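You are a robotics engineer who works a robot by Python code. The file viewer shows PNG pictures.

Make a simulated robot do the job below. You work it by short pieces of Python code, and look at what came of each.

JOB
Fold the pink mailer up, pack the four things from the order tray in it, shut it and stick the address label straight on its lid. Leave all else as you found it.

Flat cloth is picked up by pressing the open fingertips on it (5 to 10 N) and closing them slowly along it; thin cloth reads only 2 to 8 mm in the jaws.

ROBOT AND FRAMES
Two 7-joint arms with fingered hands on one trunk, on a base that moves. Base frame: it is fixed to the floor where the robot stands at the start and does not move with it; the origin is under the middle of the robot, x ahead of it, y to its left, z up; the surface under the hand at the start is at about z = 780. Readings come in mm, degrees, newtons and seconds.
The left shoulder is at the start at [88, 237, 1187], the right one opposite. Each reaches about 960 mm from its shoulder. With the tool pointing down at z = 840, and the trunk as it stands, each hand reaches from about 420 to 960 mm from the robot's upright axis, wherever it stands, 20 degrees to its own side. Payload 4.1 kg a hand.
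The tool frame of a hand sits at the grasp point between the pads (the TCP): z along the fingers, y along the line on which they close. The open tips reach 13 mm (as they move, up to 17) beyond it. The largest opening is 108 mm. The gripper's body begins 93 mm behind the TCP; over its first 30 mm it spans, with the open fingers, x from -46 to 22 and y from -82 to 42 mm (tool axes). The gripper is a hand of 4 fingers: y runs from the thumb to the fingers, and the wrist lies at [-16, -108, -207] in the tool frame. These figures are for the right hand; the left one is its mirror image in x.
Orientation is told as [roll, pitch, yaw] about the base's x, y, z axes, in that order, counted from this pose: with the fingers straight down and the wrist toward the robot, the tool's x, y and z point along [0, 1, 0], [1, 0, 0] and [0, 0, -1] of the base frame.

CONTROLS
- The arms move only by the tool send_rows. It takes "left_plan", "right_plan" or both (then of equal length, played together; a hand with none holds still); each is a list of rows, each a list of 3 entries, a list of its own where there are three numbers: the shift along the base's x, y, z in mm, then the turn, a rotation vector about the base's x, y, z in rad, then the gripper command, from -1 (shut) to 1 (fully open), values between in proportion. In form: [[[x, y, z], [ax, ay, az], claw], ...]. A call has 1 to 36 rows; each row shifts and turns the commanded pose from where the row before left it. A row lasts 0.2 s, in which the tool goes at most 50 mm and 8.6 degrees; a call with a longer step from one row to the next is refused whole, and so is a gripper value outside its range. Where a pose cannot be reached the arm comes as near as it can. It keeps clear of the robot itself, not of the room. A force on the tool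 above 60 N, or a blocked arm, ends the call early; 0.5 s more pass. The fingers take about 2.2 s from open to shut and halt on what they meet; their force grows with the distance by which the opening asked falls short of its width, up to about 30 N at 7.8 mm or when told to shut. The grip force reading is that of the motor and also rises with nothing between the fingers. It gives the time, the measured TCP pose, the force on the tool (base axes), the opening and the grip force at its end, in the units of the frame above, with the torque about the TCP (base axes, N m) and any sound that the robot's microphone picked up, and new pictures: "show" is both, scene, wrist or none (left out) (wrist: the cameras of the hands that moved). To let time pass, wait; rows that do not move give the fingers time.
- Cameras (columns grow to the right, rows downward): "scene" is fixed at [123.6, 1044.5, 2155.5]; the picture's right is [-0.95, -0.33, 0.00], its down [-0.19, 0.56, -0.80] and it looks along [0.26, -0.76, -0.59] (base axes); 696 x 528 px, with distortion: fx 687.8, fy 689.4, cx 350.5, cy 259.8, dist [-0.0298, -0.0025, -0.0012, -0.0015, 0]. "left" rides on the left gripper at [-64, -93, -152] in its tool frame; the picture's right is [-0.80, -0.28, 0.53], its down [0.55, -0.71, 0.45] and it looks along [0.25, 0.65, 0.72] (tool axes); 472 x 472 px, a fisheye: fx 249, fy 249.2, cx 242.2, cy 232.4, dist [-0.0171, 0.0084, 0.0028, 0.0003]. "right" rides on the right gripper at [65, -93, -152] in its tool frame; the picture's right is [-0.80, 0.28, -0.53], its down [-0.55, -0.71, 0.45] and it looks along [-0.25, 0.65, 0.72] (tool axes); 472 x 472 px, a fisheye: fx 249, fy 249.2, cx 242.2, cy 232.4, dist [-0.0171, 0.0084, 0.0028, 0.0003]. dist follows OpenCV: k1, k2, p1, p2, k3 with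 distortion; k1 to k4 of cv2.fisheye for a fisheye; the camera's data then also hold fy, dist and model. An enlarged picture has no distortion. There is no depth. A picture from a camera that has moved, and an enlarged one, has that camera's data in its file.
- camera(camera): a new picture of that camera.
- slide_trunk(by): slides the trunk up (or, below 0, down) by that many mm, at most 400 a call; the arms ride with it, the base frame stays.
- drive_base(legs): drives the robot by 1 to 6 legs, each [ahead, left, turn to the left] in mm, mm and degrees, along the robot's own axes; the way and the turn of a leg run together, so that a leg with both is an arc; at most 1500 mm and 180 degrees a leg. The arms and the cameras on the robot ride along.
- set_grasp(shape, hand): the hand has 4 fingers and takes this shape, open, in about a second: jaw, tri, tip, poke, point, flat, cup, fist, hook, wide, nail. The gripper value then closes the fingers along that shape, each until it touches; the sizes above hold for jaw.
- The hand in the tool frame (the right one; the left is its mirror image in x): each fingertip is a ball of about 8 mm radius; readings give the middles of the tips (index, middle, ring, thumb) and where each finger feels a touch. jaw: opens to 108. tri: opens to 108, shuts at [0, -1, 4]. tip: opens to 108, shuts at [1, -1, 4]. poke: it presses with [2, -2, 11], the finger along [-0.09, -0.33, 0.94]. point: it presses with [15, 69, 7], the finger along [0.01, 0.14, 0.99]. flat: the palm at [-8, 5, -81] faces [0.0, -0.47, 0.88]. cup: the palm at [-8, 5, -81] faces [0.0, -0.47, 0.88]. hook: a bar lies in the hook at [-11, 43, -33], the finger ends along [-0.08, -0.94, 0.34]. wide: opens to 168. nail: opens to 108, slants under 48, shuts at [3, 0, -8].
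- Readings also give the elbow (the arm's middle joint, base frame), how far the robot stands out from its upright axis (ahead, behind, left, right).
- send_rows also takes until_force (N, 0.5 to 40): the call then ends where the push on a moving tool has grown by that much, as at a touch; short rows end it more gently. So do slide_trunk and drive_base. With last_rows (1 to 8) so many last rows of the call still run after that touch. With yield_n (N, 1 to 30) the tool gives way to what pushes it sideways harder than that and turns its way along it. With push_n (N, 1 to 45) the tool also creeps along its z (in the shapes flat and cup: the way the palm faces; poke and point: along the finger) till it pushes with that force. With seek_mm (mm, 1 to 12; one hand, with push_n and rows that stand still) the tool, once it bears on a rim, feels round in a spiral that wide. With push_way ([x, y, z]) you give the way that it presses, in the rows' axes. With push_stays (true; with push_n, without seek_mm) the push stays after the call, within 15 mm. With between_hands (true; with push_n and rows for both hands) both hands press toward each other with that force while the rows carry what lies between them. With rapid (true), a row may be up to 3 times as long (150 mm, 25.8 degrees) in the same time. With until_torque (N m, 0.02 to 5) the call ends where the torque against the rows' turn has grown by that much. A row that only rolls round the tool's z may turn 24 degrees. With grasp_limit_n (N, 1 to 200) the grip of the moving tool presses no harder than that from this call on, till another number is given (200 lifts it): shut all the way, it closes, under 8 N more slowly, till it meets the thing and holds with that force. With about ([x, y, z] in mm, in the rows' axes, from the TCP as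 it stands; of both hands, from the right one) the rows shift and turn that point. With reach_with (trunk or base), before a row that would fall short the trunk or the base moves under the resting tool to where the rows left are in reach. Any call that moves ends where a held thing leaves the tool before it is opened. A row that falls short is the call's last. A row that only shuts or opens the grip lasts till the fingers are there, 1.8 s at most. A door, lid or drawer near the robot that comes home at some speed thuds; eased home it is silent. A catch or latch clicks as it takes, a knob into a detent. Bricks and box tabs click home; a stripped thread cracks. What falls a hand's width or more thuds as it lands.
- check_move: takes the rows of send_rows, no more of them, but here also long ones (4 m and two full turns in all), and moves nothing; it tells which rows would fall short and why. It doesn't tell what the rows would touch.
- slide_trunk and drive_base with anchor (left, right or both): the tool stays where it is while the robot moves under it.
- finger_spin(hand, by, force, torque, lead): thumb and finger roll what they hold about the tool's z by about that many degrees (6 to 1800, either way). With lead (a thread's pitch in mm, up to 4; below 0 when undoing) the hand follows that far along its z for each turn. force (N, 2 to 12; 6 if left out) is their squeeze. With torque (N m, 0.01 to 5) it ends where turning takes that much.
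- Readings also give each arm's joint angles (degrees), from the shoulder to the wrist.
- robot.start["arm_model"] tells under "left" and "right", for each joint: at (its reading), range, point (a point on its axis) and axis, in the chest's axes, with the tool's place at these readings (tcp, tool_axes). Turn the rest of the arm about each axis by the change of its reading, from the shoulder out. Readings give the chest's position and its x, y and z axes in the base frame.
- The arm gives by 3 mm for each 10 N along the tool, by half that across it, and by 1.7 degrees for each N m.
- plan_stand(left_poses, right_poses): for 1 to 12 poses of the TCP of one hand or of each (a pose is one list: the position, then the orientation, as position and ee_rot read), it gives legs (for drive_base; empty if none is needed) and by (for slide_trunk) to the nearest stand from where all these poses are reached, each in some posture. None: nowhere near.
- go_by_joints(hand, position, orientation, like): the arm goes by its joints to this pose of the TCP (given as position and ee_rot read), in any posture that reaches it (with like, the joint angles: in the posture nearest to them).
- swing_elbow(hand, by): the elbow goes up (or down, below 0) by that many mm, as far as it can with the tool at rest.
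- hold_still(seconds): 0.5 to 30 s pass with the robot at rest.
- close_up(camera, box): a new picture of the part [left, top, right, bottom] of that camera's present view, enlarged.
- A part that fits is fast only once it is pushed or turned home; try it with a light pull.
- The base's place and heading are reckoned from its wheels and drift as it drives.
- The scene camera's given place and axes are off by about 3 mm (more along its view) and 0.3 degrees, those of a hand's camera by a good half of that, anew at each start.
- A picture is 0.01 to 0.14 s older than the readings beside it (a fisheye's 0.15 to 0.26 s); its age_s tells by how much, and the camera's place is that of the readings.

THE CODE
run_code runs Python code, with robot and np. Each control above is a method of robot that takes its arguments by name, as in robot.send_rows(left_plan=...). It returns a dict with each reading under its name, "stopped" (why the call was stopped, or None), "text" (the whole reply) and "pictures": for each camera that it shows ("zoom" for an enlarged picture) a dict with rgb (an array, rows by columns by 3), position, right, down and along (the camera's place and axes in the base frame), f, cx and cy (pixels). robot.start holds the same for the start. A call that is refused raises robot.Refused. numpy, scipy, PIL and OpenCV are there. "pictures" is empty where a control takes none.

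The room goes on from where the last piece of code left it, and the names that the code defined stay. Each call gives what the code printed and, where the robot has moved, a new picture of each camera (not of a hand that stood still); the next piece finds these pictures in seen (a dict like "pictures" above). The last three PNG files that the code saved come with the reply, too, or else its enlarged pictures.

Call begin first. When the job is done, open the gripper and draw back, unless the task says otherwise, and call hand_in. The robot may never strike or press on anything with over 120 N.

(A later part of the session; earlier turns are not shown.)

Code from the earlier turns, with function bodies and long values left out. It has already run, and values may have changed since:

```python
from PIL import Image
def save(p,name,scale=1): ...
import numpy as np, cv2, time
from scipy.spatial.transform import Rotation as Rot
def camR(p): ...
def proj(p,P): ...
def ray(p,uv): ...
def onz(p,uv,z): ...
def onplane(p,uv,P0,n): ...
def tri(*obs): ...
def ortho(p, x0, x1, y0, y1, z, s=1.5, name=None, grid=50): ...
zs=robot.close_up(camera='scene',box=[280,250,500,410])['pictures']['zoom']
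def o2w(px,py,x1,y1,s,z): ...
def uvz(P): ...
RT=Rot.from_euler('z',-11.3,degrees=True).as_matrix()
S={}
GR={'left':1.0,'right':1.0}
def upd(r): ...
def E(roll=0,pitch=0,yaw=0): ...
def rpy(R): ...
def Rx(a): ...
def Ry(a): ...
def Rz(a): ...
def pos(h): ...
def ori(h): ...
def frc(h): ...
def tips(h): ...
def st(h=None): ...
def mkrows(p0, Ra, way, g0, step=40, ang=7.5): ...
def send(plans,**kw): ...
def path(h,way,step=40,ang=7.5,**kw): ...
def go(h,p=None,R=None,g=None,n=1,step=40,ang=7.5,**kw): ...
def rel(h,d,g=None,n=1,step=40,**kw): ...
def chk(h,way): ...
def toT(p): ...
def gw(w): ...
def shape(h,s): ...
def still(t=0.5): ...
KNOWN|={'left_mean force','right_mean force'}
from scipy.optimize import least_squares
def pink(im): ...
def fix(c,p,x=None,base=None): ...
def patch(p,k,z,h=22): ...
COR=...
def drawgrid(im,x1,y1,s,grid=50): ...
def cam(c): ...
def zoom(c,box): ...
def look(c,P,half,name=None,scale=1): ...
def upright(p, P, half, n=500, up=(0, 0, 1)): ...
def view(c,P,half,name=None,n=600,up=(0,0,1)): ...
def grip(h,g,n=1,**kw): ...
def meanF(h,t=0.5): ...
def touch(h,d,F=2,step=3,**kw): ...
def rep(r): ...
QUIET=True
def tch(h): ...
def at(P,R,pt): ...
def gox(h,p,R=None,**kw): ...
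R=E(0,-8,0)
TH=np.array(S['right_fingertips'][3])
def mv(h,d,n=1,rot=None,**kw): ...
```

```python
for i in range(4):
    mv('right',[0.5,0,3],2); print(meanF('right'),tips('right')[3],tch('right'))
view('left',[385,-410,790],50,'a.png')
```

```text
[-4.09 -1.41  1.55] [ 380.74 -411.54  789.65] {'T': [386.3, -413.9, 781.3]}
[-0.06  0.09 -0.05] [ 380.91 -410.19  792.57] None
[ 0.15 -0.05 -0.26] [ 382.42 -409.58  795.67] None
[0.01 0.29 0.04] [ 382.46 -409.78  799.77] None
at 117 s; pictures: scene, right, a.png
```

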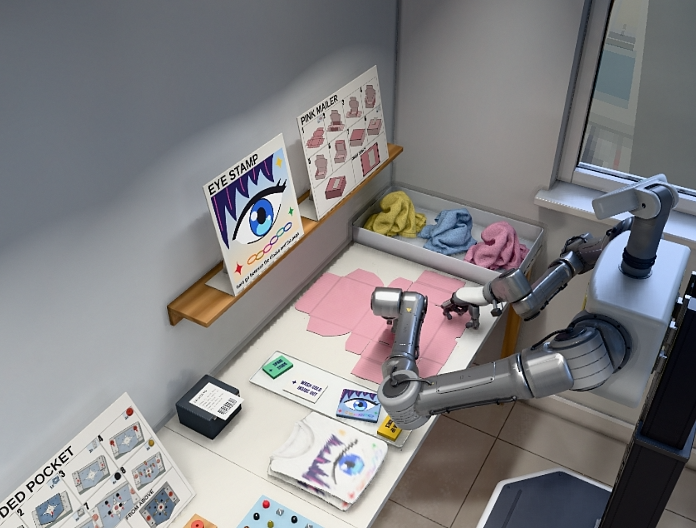

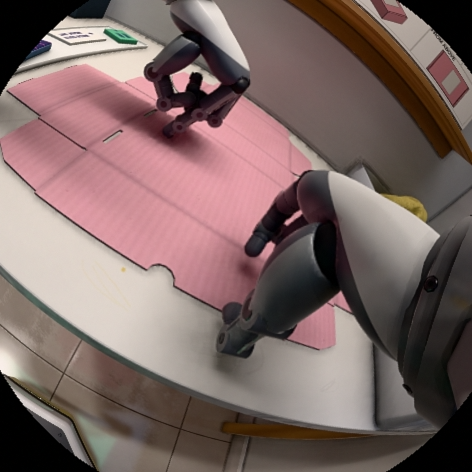

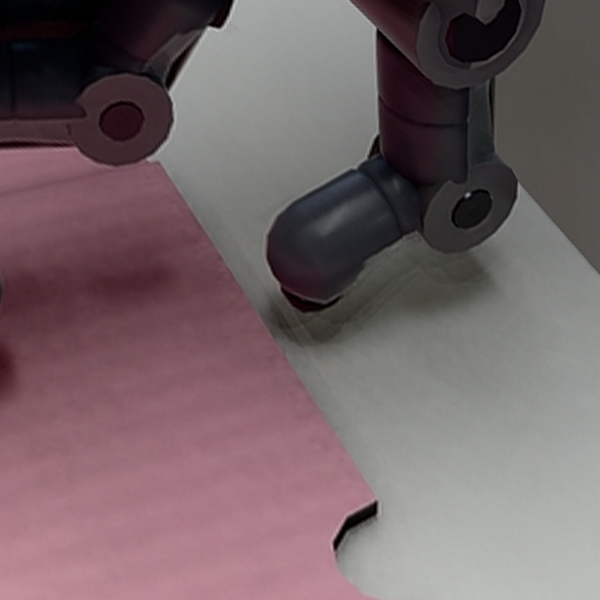

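```python
go('right',[440,-480,900],E(0,0,0)); mv('left',[0,0,30],2); go('left',[520,-200,900],E(0,0,-20)); shape('right','poke')
# scene camera calibration
pp=[((548,670),(567,-238)),((520,806),(484,-238)),((925,745),(567,-463)),((899,880),(484,-463)),((302,570),(596,-89)),((254,807),(454,-89)),((637,247),(820,-243)),((1002,314),(820,-457))]
zsT=toT(zs)
def res(x): 
    q=fix('scene',zsT,x); return np.concatenate([onz(q,proj(zs,o2w(*a,900,-50,1.7,780)),783)[:2]-b for a,b in pp]+[x[:3]/.5,x[3:]/8])
s=least_squares(res,np.zeros(6)); COR['scene']=s.x; print(s.x,np.abs(s.fun[:16]).max())
# model of the blank: name:(parent, hinge point in flat coords, axis (positive = fold up), polygon in flat coords)
def mir(P): return [(a,-b) for a,b in P]
PAN={'base':(None,None,None,[(-76.5,-117.5),(-76.5,117.5),(76.5,117.5),(76.5,-117.5)]),
 'front':('base',(-76.5,0),(0,1),[(-76.5,-115.5),(-76.5,115.5),(-146.5,115.5),(-146.5,11),(-137,5),(-137,-5),(-146.5,-11),(-146.5,-115.5)]),
 'back':('base',(76.5,0),(0,-1),[(76.5,-115.5),(76.5,115.5),(144.5,115.5),(144.5,-115.5)]),
 'lid':('back',(144.5,0),(0,-1),[(144.5,-107),(144.5,107),(293.5,107),(293.5,-107)]),
 'flap':('lid',(293.5,0),(0,-1),[(293.5,-102),(293.5,102),(343,102),(353,96),(357.5,86),(357.5,-86),(353,-96),(343,-102)])}
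for s_,sg in (('L',1),('R',-1)):
    m=(lambda P:P) if sg>0 else mir
    PAN['fe'+s_]=('front',(0,115.5*sg),(sg,0),m([(-81,115.5),(-81,188),(-130,188),(-141,166),(-144,115.5)]))
    PAN['be'+s_]=('back',(0,115.5*sg),(sg,0),m([(81,115.5),(81,188),(128,188),(139,166),(142,115.5)]))
    PAN['side'+s_]=('base',(0,117.5*sg),(sg,0),m([(-76.5,117.5),(-76.5,188.5),(76.5,188.5),(76.5,117.5)]))
    PAN['br'+s_]=('side'+s_,(0,188.5*sg),(sg,0),m([(-74,188.5),(-74,196.5),(74,196.5),(74,188.5)]))
    PAN['in'+s_]=('br'+s_,(0,196.5*sg),(sg,0),m([(-74,196.5),(-71,262),(-54,262),(-54,265.5),(-28,265.5),(-28,262),(28,262),(28,265.5),(54,265.5),(54,262),(71,262),(74,196.5)]))
    PAN['w'+s_]=('lid',(0,107*sg),(sg,0),m([(146,107),(152,124),(170,145),(200,162),(225,168),(268,168),(289,107)]))
BOX=dict(u=526.5,v=-350.5,yaw=0.0); ANG={}
def Tpan(n,ang=None,box=None):
    ang=ANG if ang is None else ang; box=BOX if box is None else box
    par,hp,ax,_=PAN[n]; T=np.eye(4)
    if par is None:
        T[:3,:3]=Rz(box['yaw'])@Ry(box.get('pitch',0))@Rx(box.get('roll',0)); T[:3,3]=[box['u'],box['v'],box.get('z',781.5)]; return T
    R=Rot.from_rotvec(np.radians(ang.get(n,0))*np.array([ax[0],ax[1],0.])).as_matrix(); h=np.array([hp[0],hp[1],0.])
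    T[:3,:3]=R; T[:3,3]=h-R@h
    return Tpan(par,ang,box)@T
def PP(n,a,b,c=0,ang=None,box=None): return (Tpan(n,ang,box)@np.array([a,b,c,1.]))[:3]
def B(a,b,z): P=PP('base',a,b); P[2]=780+z; return P
def toB(P): q=Rz(-BOX['yaw'])@(np.asarray(P,float)-[BOX['u'],BOX['v'],780]).T; return q.T
def edges(n,ang=None,box=None,c=1.5,k=8):
    P=np.array([(a,b,c,1) for a,b in PAN[n][3]])@Tpan(n,ang,box).T; P=P[:,:3]; Q=np.roll(P,-1,0)
    return np.concatenate([p+(q-p)*np.linspace(0,1,k)[:,None] for p,q in zip(P,Q)])
def over(p,name=None,scale=1,pans=None,pts=None,ang=None,box=None):
    im=cv2.resize(p['rgb'],None,fx=scale,fy=scale,interpolation=cv2.INTER_CUBIC); o=im.copy()
    for n in (PAN if pans is None else pans):
        P=edges(n,ang,box); ok=(P-p['position'])@p['along']>20
        if ok.all(): cv2.polylines(o,[np.round(((proj(p,P)+.5)*scale-.5)*8).astype(np.int32)],False,(0,255,60),1,cv2.LINE_AA,3)
    im=cv2.addWeighted(im,.35,o,.65,0)
    for P in (pts if pts is not None else []): cv2.circle(im,tuple(np.round(proj(p,P)*scale).astype(int).tolist()),3,(255,255,0),1,cv2.LINE_AA)
    if name: Image.fromarray(im).save(name)
    return im
r=rep(robot.drive_base(legs=[[-190,30,0]])); print(r['robot x, y, heading'])
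go('right',[500,-500,900],E(0,0,0)); go('left',[500,-200,900],E(0,0,0)); still(); st()
pR,pL=cam('right'),cam('left')
Image.fromarray(np.hstack([ortho(pL,290,900,-380,-40,783,1.5),ortho(pR,290,900,-680,-250,783,1.5)])).save('a.png')
```

```text
[-0.37 -0.2   0.27 -1.84  0.44 -6.06] 1.7278408947051958
[-304.6, -163.5, -11.0]
L p [ 498.7 -197.5  900.3] rpy [0.1 0.  0. ] F [0.  0.4 0.2] w 0.3 gf 0.0 poke elb [ 169.   70. 1033.] q [ 62  21 -54  83  29 -83  63]
R p [ 501.1 -501.   898.5] rpy [ 0.3  0.1 -0. ] F [-0.1 -0.4 -1. ] w 0.0 gf 0.1 poke elb [  99. -692. 1064.] q [ 51  50 -48  93  43 -69  50]
at 129 s; pictures: scene, right, left, a.png
```

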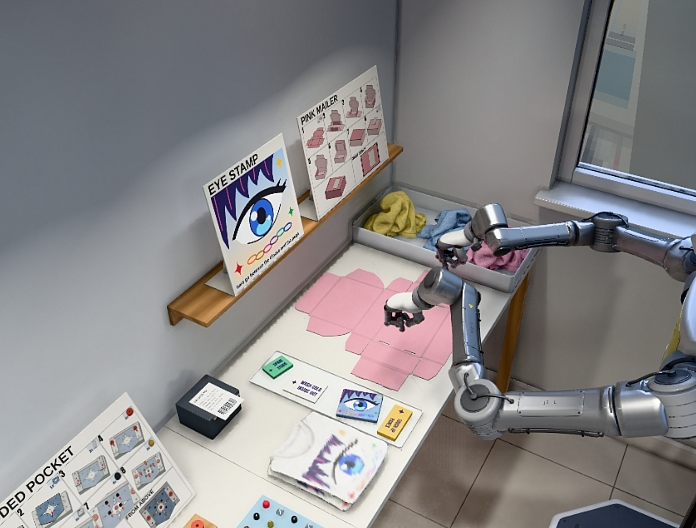

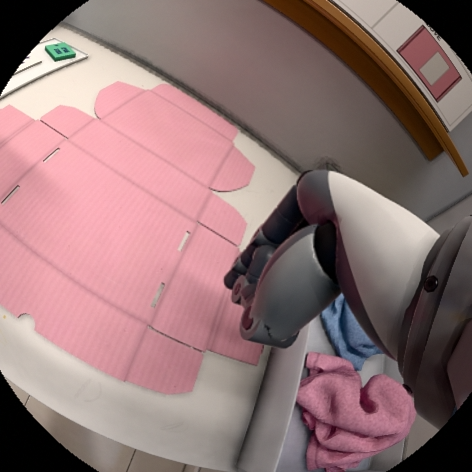

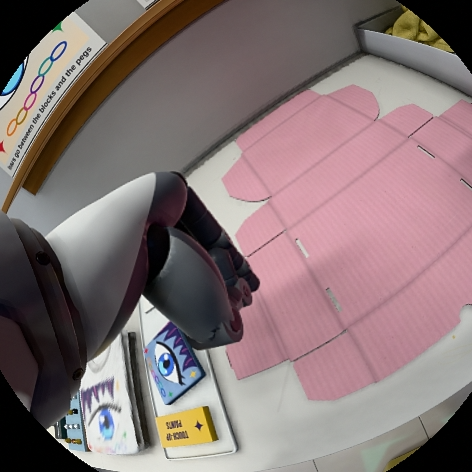

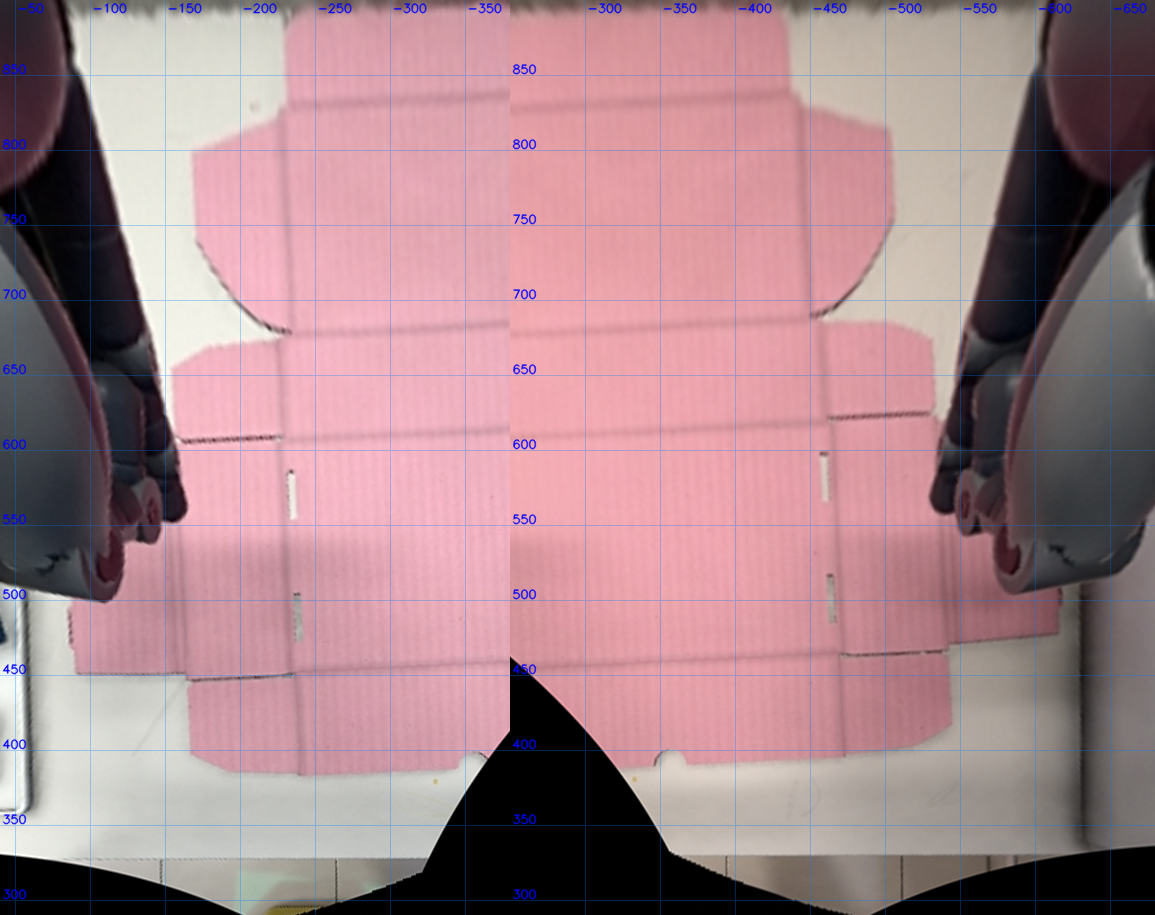

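```python
BOX.update(u=535.5,v=-349,yaw=3.0)
PK={'left':np.array([-2.5,0.5,3.]),'right':np.array([2.5,0.5,3.])}
def both(wl,wr,step=40,ang=7.5,**kw):
    return send({'left':mkrows(pos('left'),ori('left'),wl,GR['left'],step,ang),'right':mkrows(pos('right'),ori('right'),wr,GR['right'],step,ang)},**kw)
RL,RR=E(0,-22,-20),E(0,-22,20)
both([(at(B(35,85,40),RL,PK['left']),RL)],[(at(B(35,-85,40),RR,PK['right']),RR)])
for h,b,R in (('left',85,RL),('right',-85,RR)):
    gox(h,at(B(35,b,18),R,PK[h]),R); touch(h,[0,0,-12],2,1.5); mv(h,[0,0,-2.5],2); print(meanF(h),tips(h)[0],tch(h))
d=np.array([-156,4,0]); new=dict(u=379.5,v=-345,yaw=0)
dl=PP('base',35,85,box=new)-PP('base',35,85); dr=PP('base',35,-85,box=new)-PP('base',35,-85)
for k in range(3):
    n=8
    send({'left':[[list(RT@dl/3/n),[0,0,0],1.]]*n,'right':[[list(RT@dr/3/n),[0,0,0],1.]]*n}); print(meanF('left'),RT.T@S['right_mean force'],tips('left')[0],tips('right')[0])
BOX.update(new); st()
over(cam('right'),'a.png',2)
```

```text
[-0.75  1.2   4.3 ] [ 565.73 -263.08  788.74] {'I': [569.4, -268.0, 781.5]}
[-2.08 -0.14  3.94] [ 573.59 -432.83  789.36] {'I': [578.8, -429.9, 782.7]}
[-0.11 -0.04  0.32] [1.37 0.01 6.12] [ 514.09 -264.38  789.22] [ 520.31 -431.27  789.25]
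[-0.05  0.15 -0.21] [ 1.53 -0.19  4.36] [ 464.85 -262.02  791.94] [ 472.76 -428.46  789.41]
[-0.06 -0.12  0.03] [0.95 0.36 2.93] [ 414.35 -261.41  790.94] [ 416.8  -428.11  789.1 ]
L p [ 413.7 -259.4  794.3] rpy [ -0.2 -22.5 -20.3] F [-0.1  0.4  0.6] w 0.3 gf 0.1 poke elb [ 71. 103. 911.] q [ 39  21 -62  94  -7 -56  64]
R p [ 413.  -432.1  791.2] rpy [ -0.1 -22.1  20. ] F [1.  0.3 3.7] w 0.0 gf 0.1 poke elb [ -28. -703.  932.] q [ 22  45 -43 106   9 -40  47]
at 148 s; pictures: scene, right, left, a.png
```

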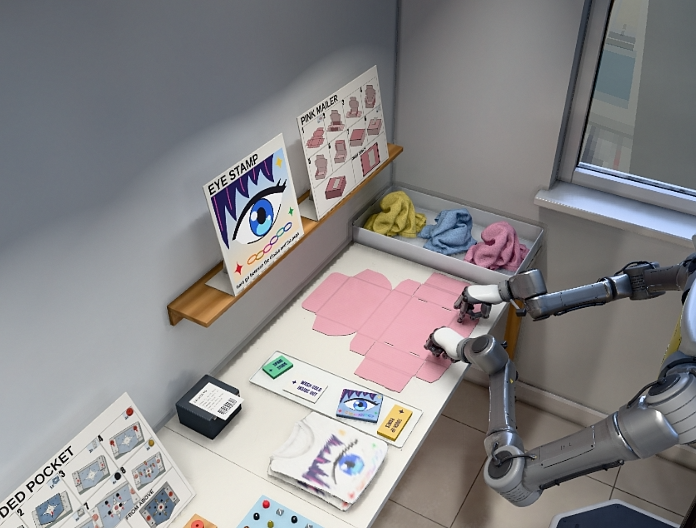

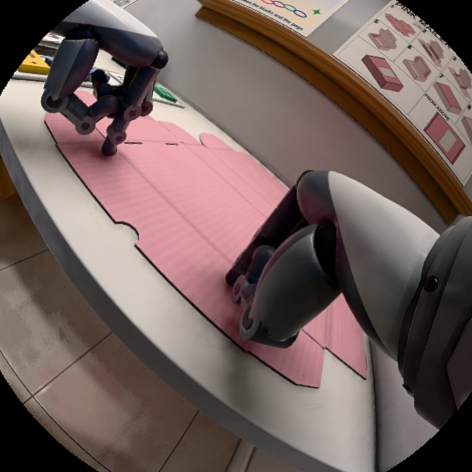

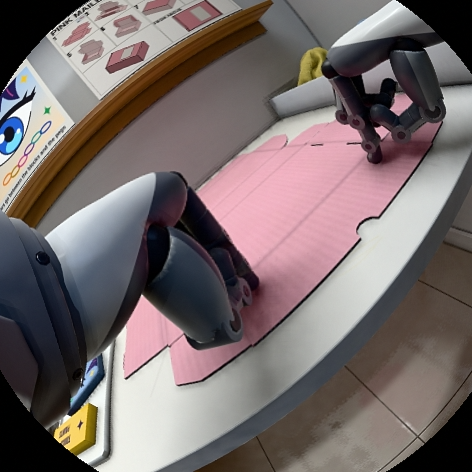

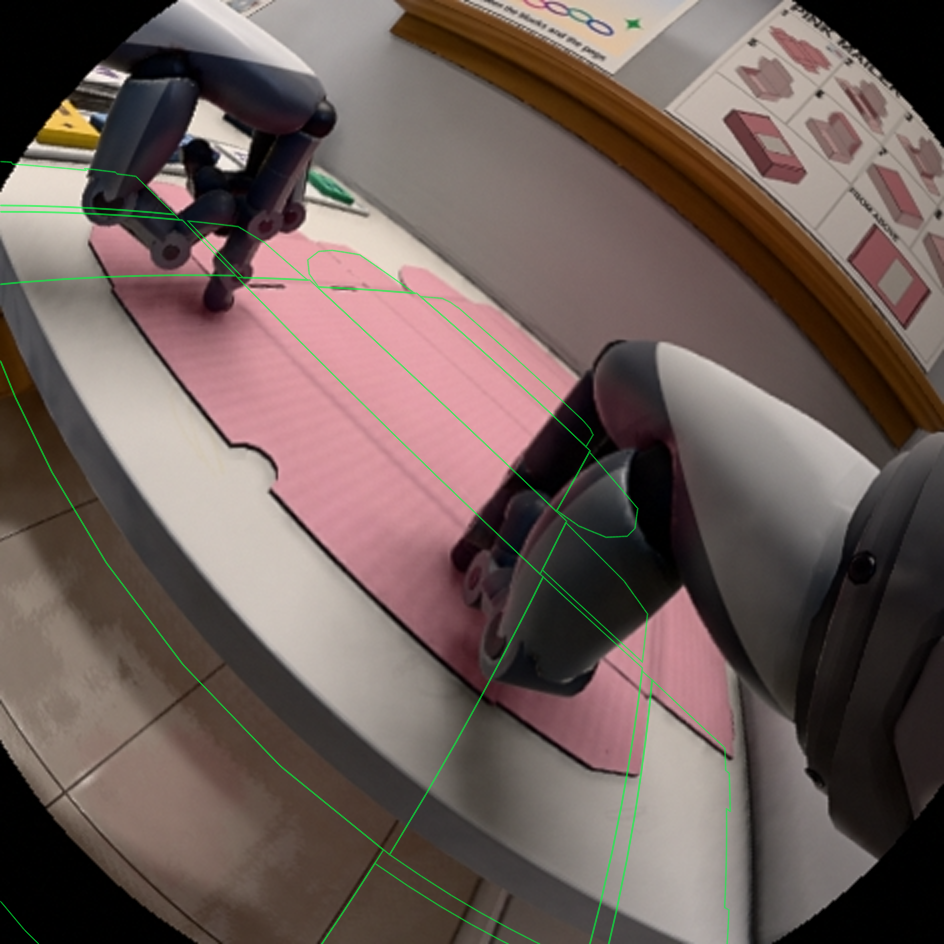

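```python
both([(pos('left')+[0,0,40],None),([560,-170,900],E(0,-25,-65))],[(pos('right')+[0,0,40],None),([430,-420,950],E(0,0,0))]); still()
def handview(xp=6,s=2.2):
    P0=pos('right');R=ori('right'); z=look('left',P0+R@[0,15,-60],170)
    ys=130-np.arange(int(230*s))/s; zz=-150+np.arange(int(175*s))/s
    Y,Z=np.meshgrid(ys,zz); W=P0+np.stack([np.full_like(Y,xp),Y,Z],-1)@R.T
    uv=proj(z,W).astype(np.float32); im=cv2.remap(z['rgb'],uv[...,0],uv[...,1],cv2.INTER_CUBIC)
    im=(255*(im/255.)**0.6).astype(np.uint8)
    for y in range(-100,131,20):
        c=int((130-y)*s); im[::5,c:c+1]=(255,255,0); cv2.putText(im,str(y),(c-8,10),0,.33,(255,0,0),1,cv2.LINE_AA)
    for q in range(-140,21,20):
        r_=int((q+150)*s); im[r_:r_+1,::5]=(255,255,0); cv2.putText(im,str(q),(0,r_),0,.33,(255,0,0),1,cv2.LINE_AA)
    for t in S['right_fingertips']: cv2.circle(im,(int((130-t[1])*s),int((t[2]+150)*s)),2,(0,255,0),-1)
    return im
ims=[]; TIPS={}
for s_,gs in [('poke',[None]),('point',[None]),('flat',[None]),('jaw',[1,0,-0.9]),('tip',[0,-0.9]),('fist',[None])]:
    shape('right',s_)
    for g in gs:
        if g is not None: grip('right',g,2)
        still(1.5); im=handview(); cv2.putText(im,f'{s_} {g}',(30,40),0,.7,(0,0,255),2); ims.append(im); TIPS[s_,g]=np.array(S['right_fingertips']); print(s_,g,S['right_fingertips'],S['right_gripper_width'])
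Image.fromarray(np.vstack([np.hstack(ims[i:i+3]) for i in (0,3,6)])).save('a.png')
```

```text
poke None [[3.7, -0.2, 2.8], [-10.7, -4.1, -50.2], [-26.2, -7.4, -59.7], [6.5, -3.6, -45.5]] 0.0
point None [[15.5, 66.1, 0.0], [-11.4, -8.4, -61.8], [-26.9, -10.6, -68.4], [11.8, 35.3, -29.4]] 103.8
flat None [[12.7, 103.8, -26.7], [-12.4, 113.4, -21.9], [-36.2, 106.7, -25.5], [13.9, 54.8, -29.8]] 103.8
jaw 1 [[8.3, 61.2, 4.2], [-10.0, 62.2, 3.8], [-26.9, 62.7, 0.4], [-6.4, -60.2, 1.3]] 106.2
jaw 0 [[7.7, 34.0, 3.9], [-9.7, 35.3, 3.9], [-27.1, 35.5, 0.2], [-2.7, -34.4, 2.6]] 54.1
jaw -0.9 [[7.6, 10.2, 3.7], [-9.5, 9.9, 5.4], [-25.3, 11.3, 0.0], [0.3, -11.8, 3.6]] 3.6
tip 0 [[-0.6, 33.7, 5.5], [-8.6, -3.7, -51.8], [-27.0, -7.2, -60.0], [-2.5, -35.4, 3.2]] 53.8
tip -0.9 [[0.8, 10.9, 5.3], [-8.6, -3.7, -51.8], [-27.2, -8.2, -60.0], [1.1, -10.7, 4.8]] 3.2
fist None [[7.5, 15.8, -13.6], [-10.9, -6.6, -59.8], [-26.2, -11.0, -68.3], [8.3, 20.2, -26.1]] 0.0
at 179 s; pictures: scene, right, left, a.png
```

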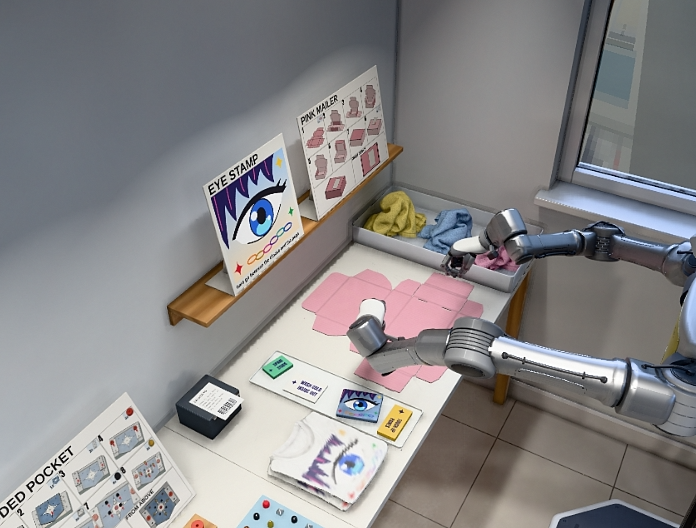

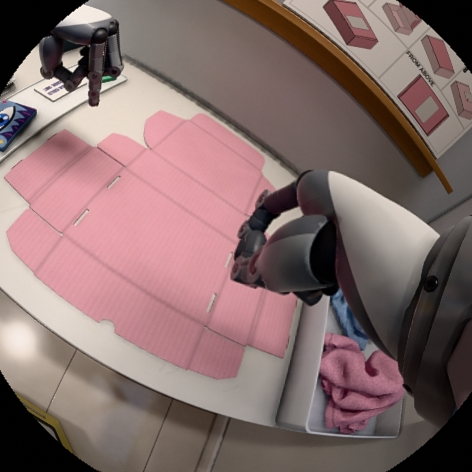

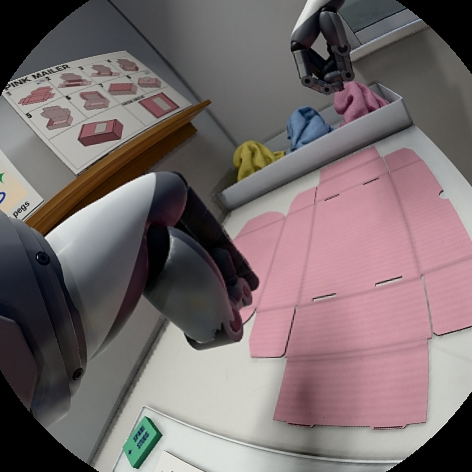

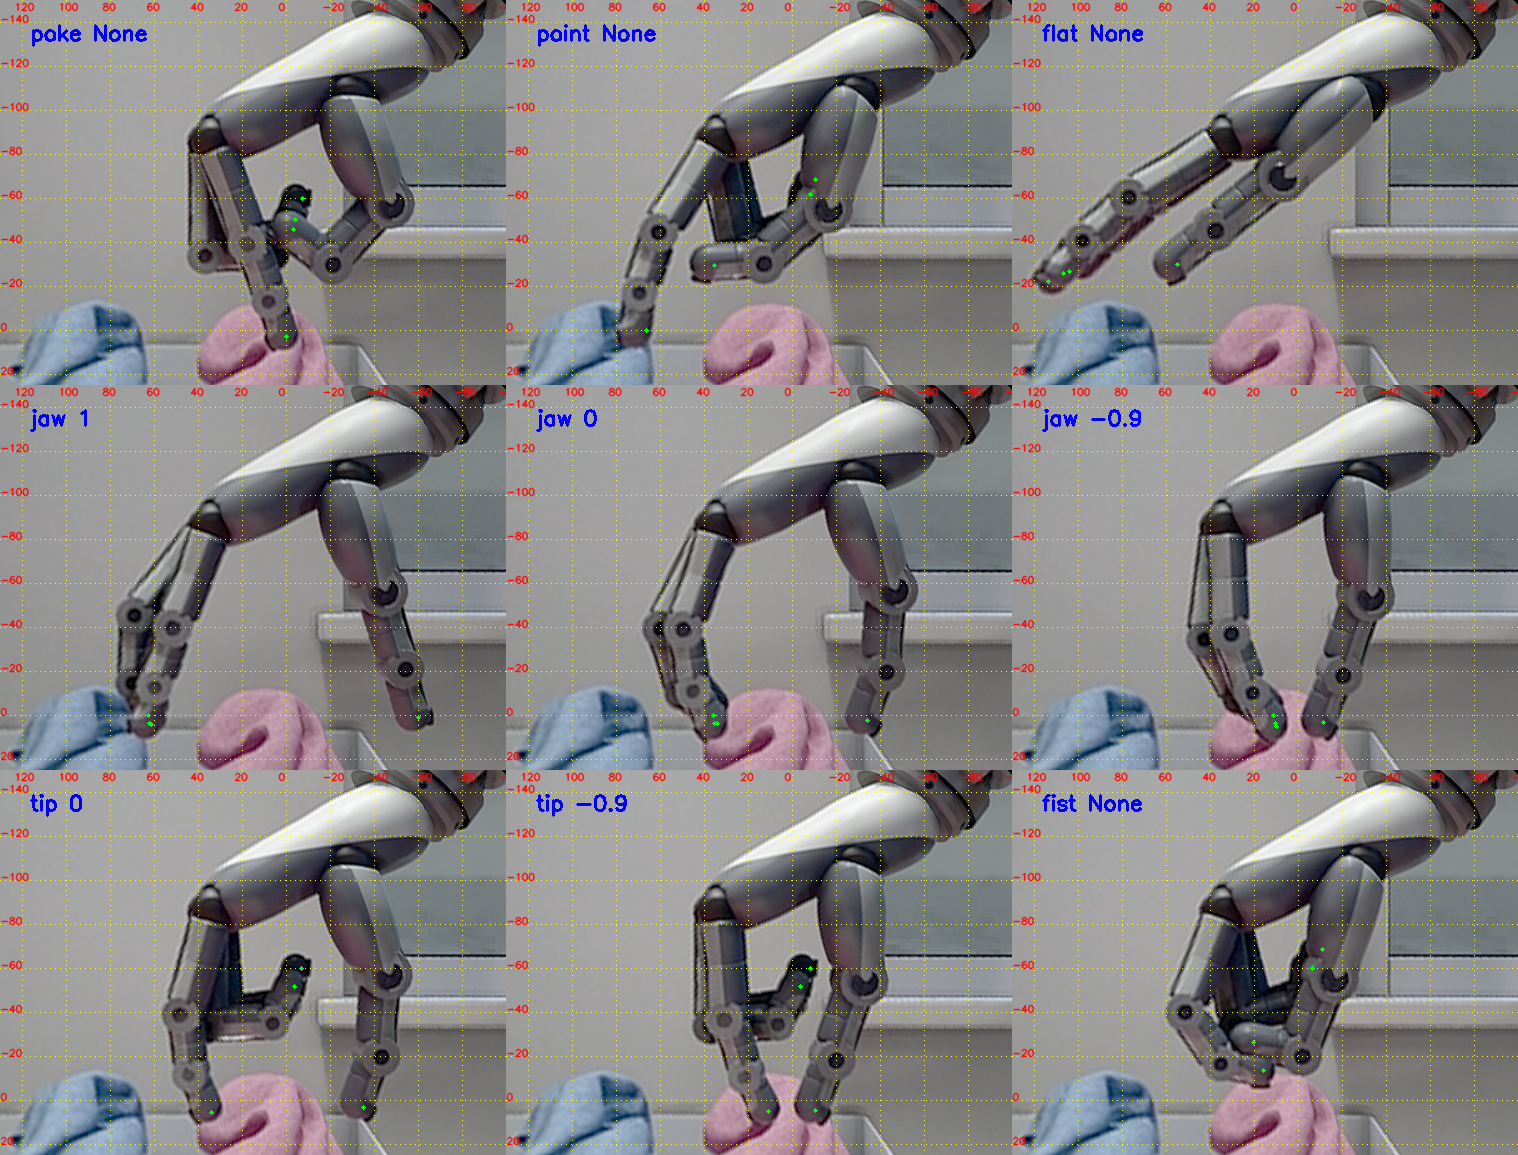

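```python
from scipy import ndimage as ndi
def pinkmask(p):
    f=cv2.GaussianBlur(p['rgb'],(0,0),0.6).astype(np.float32); return ((f[...,0]-f[...,1])/(f[...,0]+1)-0.15)/0.06*(f[...,0]>70)-1.0*(f[...,0]<=70)
def fitflat(ps,pans):
    # fit u,v,yaw so that pink lies just inside and not-pink just outside the free edges
    import matplotlib.path as mp
    polys=[mp.Path(PAN[n][3]) for n in PAN]
    ins=[];outs=[]
    for n in pans:
        P=np.array(PAN[n][3],float)
        for a,b in zip(P,np.roll(P,-1,0)):
            L=np.linalg.norm(b-a); t=(b-a)/L; nn=np.array([t[1],-t[0]])
            for s_ in np.arange(4,L-3,6):
                q=a+t*s_
                for sg in (1,-1):
                    if not any(pp.contains_point(q+sg*nn*7) for pp in polys) and not any(pp.contains_point(q+sg*nn*2) for pp in polys): ins.append(q); outs.append(sg*nn)
    ins=np.array(ins);outs=np.array(outs); M=[pinkmask(p) for p in ps]
    for rng in (25,12,6,5):
        A=[];bb=[]
        for p,m in zip(ps,M):
            for q,nn in zip(ins,outs):
                ss=np.arange(-rng,rng,.5); W=np.array([BOX['u'],BOX['v'],783])+np.c_[q+nn*ss[:,None],0*ss]@Rz(BOX['yaw']).T
                uv=proj(p,W)
                if uv.min()<2 or (uv.max(0)>np.array(m.shape[::-1])-3).any(): continue
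                val=ndi.map_coordinates(m,uv[:,::-1].T,order=1); br=ndi.map_coordinates(p['rgb'][...,1].astype(float),uv[:,::-1].T,order=1)
                if val[:3].min()>0 and val[-3:].max()<0 and br[-1]>120:
                    d=ss[np.argmax(val<0)]-.25; A.append([nn[0],nn[1],q[0]*nn[1]-q[1]*nn[0]]); bb.append(d)
        A=np.array(A);bb=np.array(bb); x=least_squares(lambda x:A@x-bb,np.zeros(3),loss='soft_l1').x
        d=Rz(BOX['yaw'])@[x[0],x[1],0]; BOX['u']+=d[0];BOX['v']+=d[1];BOX['yaw']+=np.degrees(x[2])
    print('fit',{k:round(float(v),1) for k,v in BOX.items()},len(bb),np.median(np.abs(A@x-bb)).round(2))
BOX.update(u=512,v=-349,yaw=1)
pR,pL=cam('right'),cam('left'); fitflat([pR,pL],PAN)
over(pR,'a.png',1.8)
go('left',[430,-200,900],E(0,12,-15)); shape('right','flat'); shape('left','flat'); still(1); print(S['left_fingertips'],S['right_fingertips']); st()
```

```text
Traceback (most recent call last):
  File "code19", line 33, in <module>
    pR,pL=cam('right'),cam('left'); fitflat([pR,pL],PAN)
                                    ~~~~~~~^^^^^^^^^^^^^
  File "code19", line 7, in fitflat
    import matplotlib.path as mp
ModuleNotFoundError: No module named 'matplotlib'
at 179 s; pictures: none, as the robot has not moved
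```

```python
def flatedges(pans):
    polys=[np.array(PAN[n][3],np.float32) for n in PAN]
    inside=lambda q: any(cv2.pointPolygonTest(pp,(float(q[0]),float(q[1])),False)>=0 for pp in polys)
    ins=[];outs=[]
    for n in pans:
        P=np.array(PAN[n][3],float)
        for a,b in zip(P,np.roll(P,-1,0)):
            L=np.linalg.norm(b-a); t=(b-a)/L; nn=np.array([t[1],-t[0]])
            for s_ in np.arange(4,L-3,6):
                q=a+t*s_
                for sg in (1,-1):
                    if not inside(q+sg*nn*8) and not inside(q+sg*nn*2): ins.append(q); outs.append(sg*nn)
    return np.array(ins),np.array(outs)
def fitflat(ps,pans):
    ins,outs=flatedges(pans); M=[pinkmask(p) for p in ps]; G=[p['rgb'][...,1].astype(float) for p in ps]
    for rng in (25,12,6,5):
        A=[];bb=[]
        for p,m,g_ in zip(ps,M,G):
            for q,nn in zip(ins,outs):
                ss=np.arange(-rng,rng,.5); W=np.array([BOX['u'],BOX['v'],783])+np.c_[q+nn*ss[:,None],0*ss]@Rz(BOX['yaw']).T
                uv=proj(p,W)
                if uv.min()<2 or (uv.max(0)>np.array(m.shape[::-1])-3).any(): continue
                val=ndi.map_coordinates(m,uv[:,::-1].T,order=1); br=ndi.map_coordinates(g_,uv[:,::-1].T,order=1)
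                if val[:3].min()>0 and val[-3:].max()<0 and br[-1]>100:
                    d=ss[np.argmax(val<0)]-.25; A.append([nn[0],nn[1],q[0]*nn[1]-q[1]*nn[0]]); bb.append(d)
        A=np.array(A);bb=np.array(bb); x=least_squares(lambda x:A@x-bb,np.zeros(3),loss='soft_l1').x
        d=Rz(BOX['yaw'])@[x[0],x[1],0]; BOX['u']+=d[0];BOX['v']+=d[1];BOX['yaw']+=np.degrees(x[2])
    print('fit',{k:round(float(v),1) for k,v in BOX.items()},len(bb),np.median(np.abs(A@x-bb)).round(2))
fitflat([pR,pL],PAN)
over(pR,'a.png',1.8)
go('left',[430,-200,900],E(0,12,-15)); shape('right','flat'); shape('left','flat'); still(1); print(S['left_fingertips'],S['right_fingertips']); st()
```

```text
fit {'u': 516.8, 'v': -349.9, 'yaw': 0.5} 416 1.28
[[-13.4, 105.8, -29.4], [11.7, 114.4, -21.0], [34.8, 104.6, -25.9], [-14.4, 53.3, -29.8]] [[13.3, 103.9, -25.6], [-11.4, 115.3, -20.6], [-35.8, 105.6, -25.9], [13.9, 54.3, -30.6]]
L p [ 430.1 -200.6  896.7] rpy [  0.   12.2 -14.9] F [-0.4 -0.3 -0.1] w 0.3 gf 0.0 flat elb [ 191.   73. 1292.] q [ 102   34 -114   95   75  -42   78]
R p [ 429.4 -422.4  947.8] rpy [0.4 0.1 0.2] F [ 0.4 -0.   0.2] w 0.0 gf 0.0 flat elb [  98. -675. 1040.] q [ 49  46 -42 111  38 -88  58]
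at 184 s; pictures: scene, left, a.png
```

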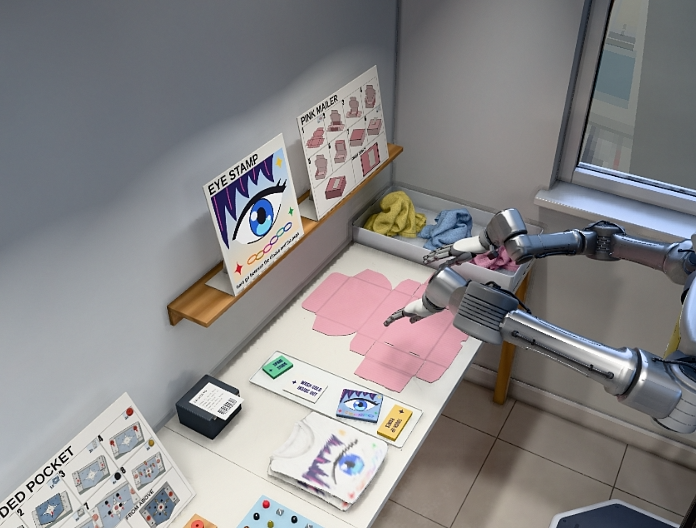

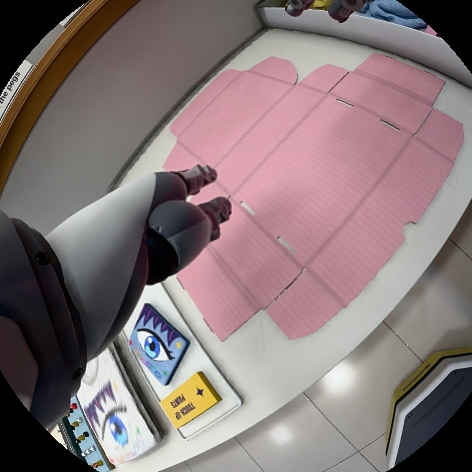

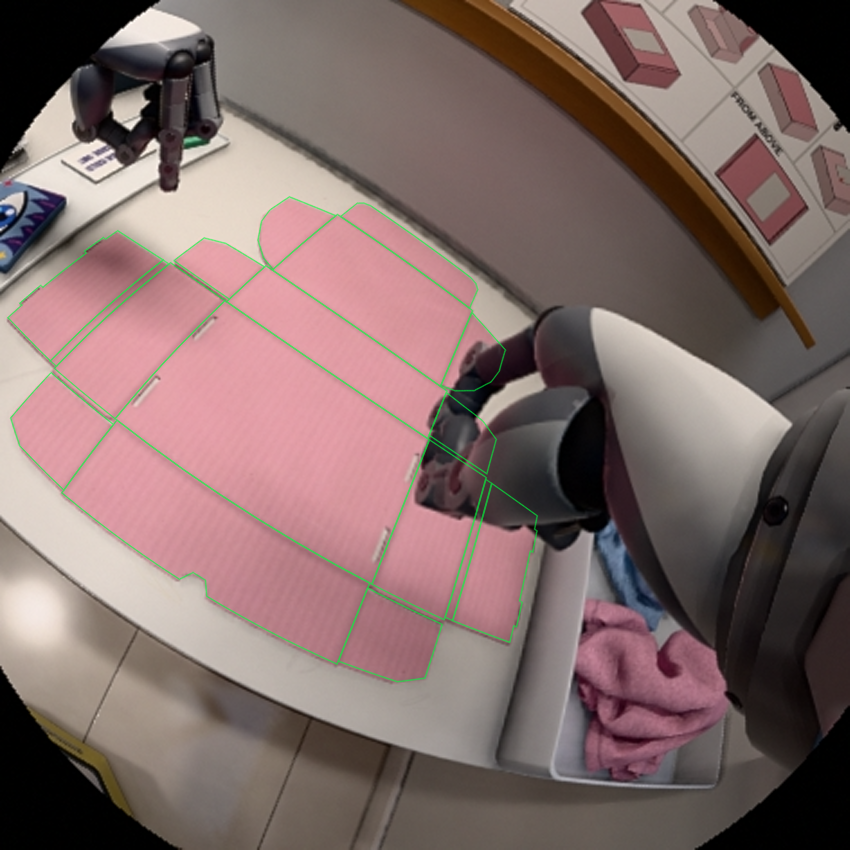

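```python
FL={'left':np.array([11.7,114.5,-21.]),'right':np.array([-11.5,114.5,-21.])}
RL,RR=E(0,12,-20),E(0,12,20)
both([(at(B(45,85,40),RL,FL['left']),RL)],[(at(B(45,-85,40),RR,FL['right']),RR)])
for h,b,R in (('left',85,RL),('right',-85,RR)):
    gox(h,at(B(45,b,18),R,FL[h]),R); touch(h,[0,0,-12],2,1.5); mv(h,[0,0,-4],2); print(meanF(h),tips(h)[1],tch(h))
new=dict(u=379.5,v=-345,yaw=0)
dl=PP('base',45,85,box=new)-PP('base',45,85); dr=PP('base',45,-85,box=new)-PP('base',45,-85)
for k in range(3):
    n=8
    send({'left':[[list(RT@dl/3/n),[0,0,0],1.]]*n,'right':[[list(RT@dr/3/n),[0,0,0],1.]]*n}); print(meanF('left'),RT.T@S['right_mean force'],tips('left')[1],tips('right')[1])
BOX.update(new); st()
pR,pL=cam('right'),cam('left')
over(pR,'a.png',1.8)
```

```text
[-1.64  0.5   4.75] [ 563.2  -268.    789.96] {'M': [563.2, -268.0, 785.1]}
[-0.91  0.03  5.24] [ 562.16 -432.93  789.67] {'M': [562.8, -432.9, 784.6]}
[ 0.72 -0.06  1.95] [ 0.45 -0.15  6.28] [ 517.99 -266.04  788.62] [ 518.35 -432.9   788.59]
[ 0.25 -0.31  0.65] [ 1.41 -0.39  4.91] [ 471.51 -265.66  790.43] [ 473.   -430.3   789.01]
[-0.98  0.25  1.94] [1.03 0.23 5.95] [ 426.28 -262.26  788.36] [ 426.55 -429.27  788.12]
L p [ 312.4 -233.3  789.2] rpy [  0.4  10.6 -20. ] F [-1.3  0.8  1.2] w 0.3 gf 0.0 flat elb [ 203.   85. 1205.] q [  89   31 -115  108   43  -50  101]
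R p [ 313.6 -458.6  788.5] rpy [-0.5 10.5 19.8] F [2.1 0.2 6.2] w 0.0 gf 0.1 flat elb [   0. -727.  991.] q [ 30  52 -46 117  41 -74  40]
at 204 s; pictures: scene, right, left, a.png
```

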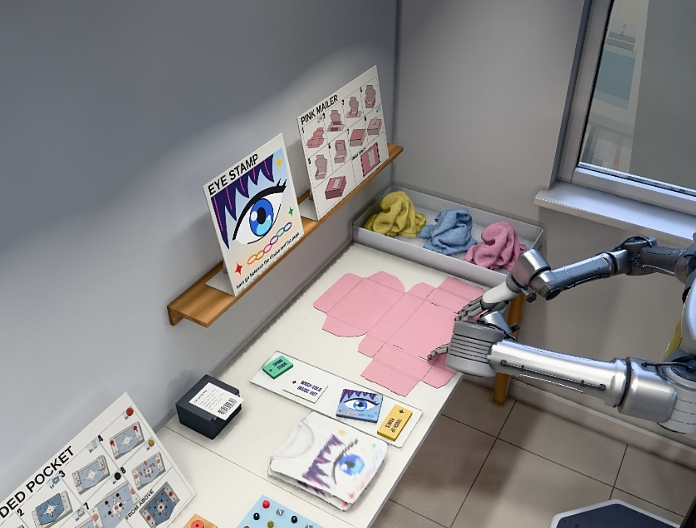

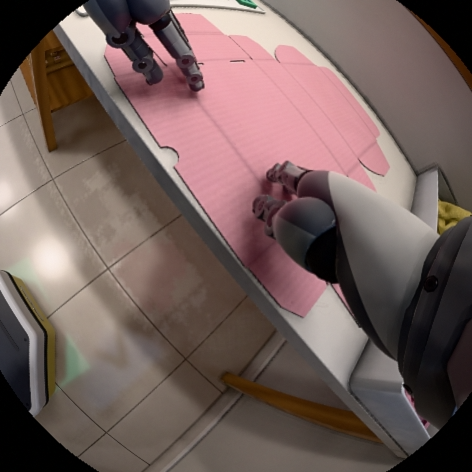

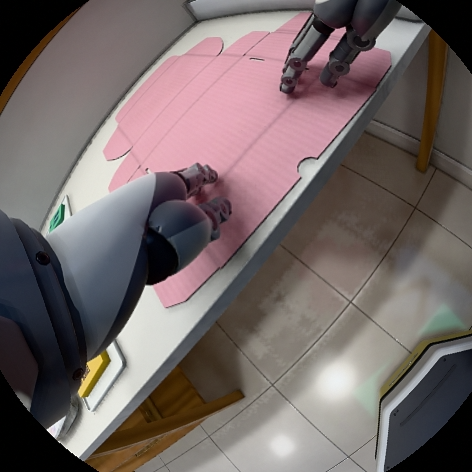

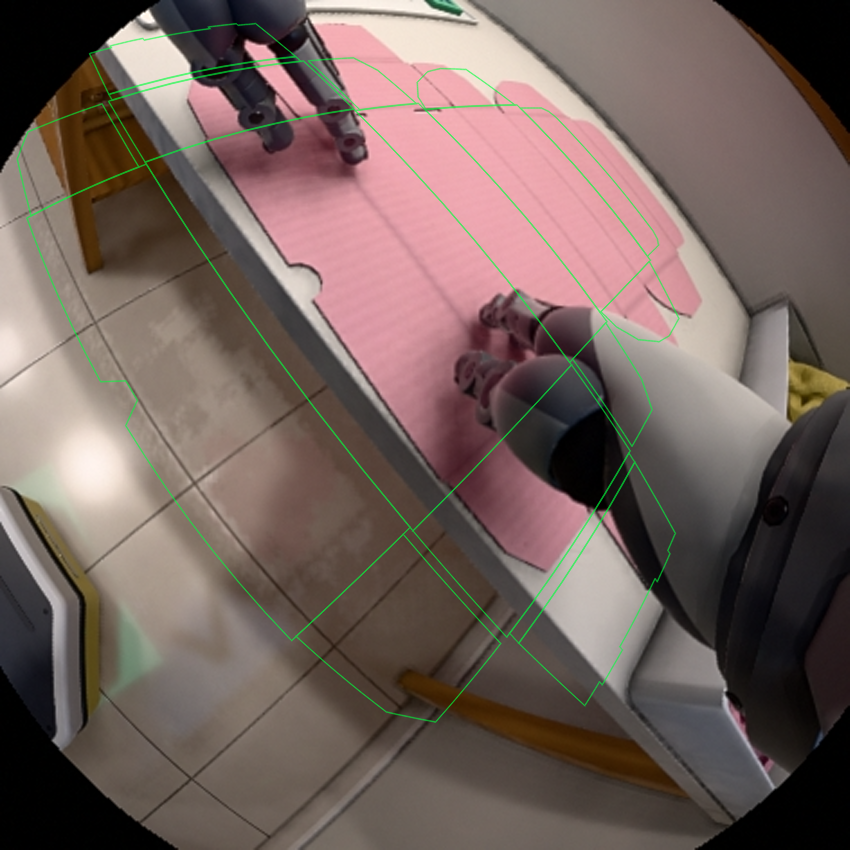

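```python
both([(pos('left')+[0,0,30],None),([470,-190,890],E(0,0,-10))],[(pos('right')+[0,0,30],None),([470,-500,890],E(0,0,10))])
shape('left','poke'); shape('right','poke'); still()
BOX.update(u=488,v=-349,yaw=0); pR,pL=cam('right'),cam('left'); fitflat([pR,pL],PAN)
RL,RR=E(0,0,-5),E(0,0,5)
both([(at(B(153,150,35),RL,PK['left']),RL)],[(at(B(153,-150,35),RR,PK['right']),RR)])
for h,b,R in (('left',150,RL),('right',-150,RR)):
    gox(h,at(B(152,b,18),R,PK[h]),R); touch(h,[0,0,-12],1.5,1.5); mv(h,[0,0,-1],2); print(meanF(h),toB(tips(h)[0]),tch(h))
st()
```

```text
fit {'u': 482.8, 'v': -347.8, 'yaw': -3.1} 348 1.16
extra {'left hand out of reach, approached as far as the arm can': 'row 5 (row 5: the arm is stretched; short by 31.0 mm and 1.0 degrees)'}
extra {'left hand out of reach, approached as far as the arm can': 'row 1 (row 1: the arm is stretched; short by 38.0 mm and 1.0 degrees)'}
extra {'left hand out of reach, approached as far as the arm can': 'row 1 (row 1: the arm is stretched; short by 33.0 mm and 1.0 degrees)'}
[-0.56  0.07 -0.05] [124.82 150.46  31.29] None
[-0.21  0.5   2.54] [ 152.92 -150.28    8.51] {'I': [631.3, -503.9, 779.7]}
L p [ 615.5 -200.7  814. ] rpy [ 0.1 -0.1 -5.8] F [-0.1 -0.4 -0.2] w 0.3 gf 0.1 poke elb [ 187.  -72. 1117.] q [  83    4 -108   25   89  -36   45]
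R p [ 627.7 -508.8  791.9] rpy [0.2 0.  5.1] F [-0.6  0.8  3.9] w 0.0 gf 0.0 poke elb [ 179. -525. 1065.] q [ 64  25 -50  31  56 -44  13]
at 221 s; pictures: scene, right, left
```

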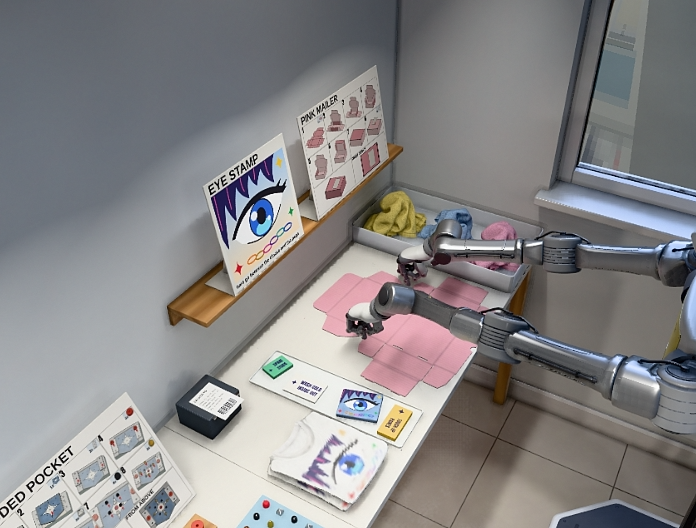

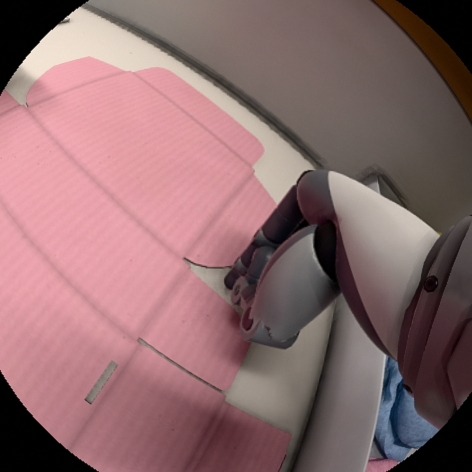

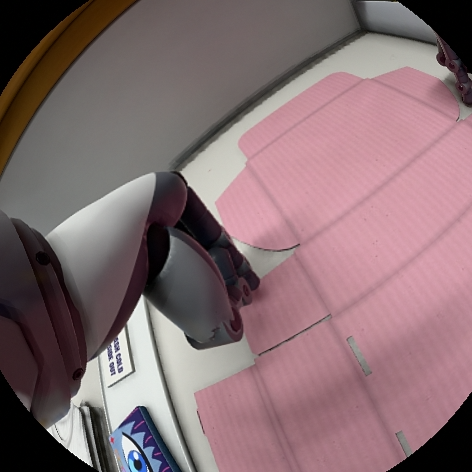

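```python
h='left'; go(h,at(B(86,228,35),RL,PK[h]),RL); gox(h,at(B(86,228,18),RL,PK[h]),RL); touch(h,[0,0,-12],1.5,1.5); mv(h,[0,0,-1],2); print(meanF(h),toB(tips(h)[0]),tch(h))
new=dict(u=379.5,v=-347.8,yaw=0)
dl=PP('base',72.5+6,228,box=new)-tips('left')[0]; dr=PP('base',140+6,-150,box=new)-tips('right')[0]; dl[2]=dr[2]=0; print(dl,dr)
for k in range(2):
    n=12
    send({'left':[[list(RT@dl/2/n),[0,0,0],1.]]*n,'right':[[list(RT@dr/2/n),[0,0,0],1.]]*n},push_n=2.5); print(meanF('left'),RT.T@S['right_mean force'],tips('left')[0],tips('right')[0])
BOX.update(new); st()
pR,pL=cam('right'),cam('left')
```

```text
[-0.6  -0.29  3.19] [ 86.45 230.63   8.7 ] {'I': [585.5, -127.2, 779.9]}
[-123.79    2.51    0.  ] [-99.02   7.64   0.  ]
[-0.15 -0.2   0.22] [-0.09 -0.08  0.3 ] [ 521.87 -124.28  790.49] [ 575.01 -502.17  790.21]
[0.4  0.19 1.86] [ 1.21 -0.18  1.57] [ 460.17 -121.37  789.09] [ 524.78 -498.4   790.01]
L p [ 459.7 -119.5  792. ] rpy [ 0.2  0.  -5.1] F [-0.1  0.9  2. ] w 0.3 gf 0.0 poke elb [ 184.  152. 1172.] q [  81   40 -110   93   36  -46  100]
R p [ 526.4 -501.4  793.2] rpy [0.1 0.  5.1] F [0.1 0.9 1. ] w 0.0 gf 0.1 poke elb [  97. -644. 1002.] q [ 45  40 -45  77  38 -58  37]
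at 235 s; pictures: scene, right, left
```

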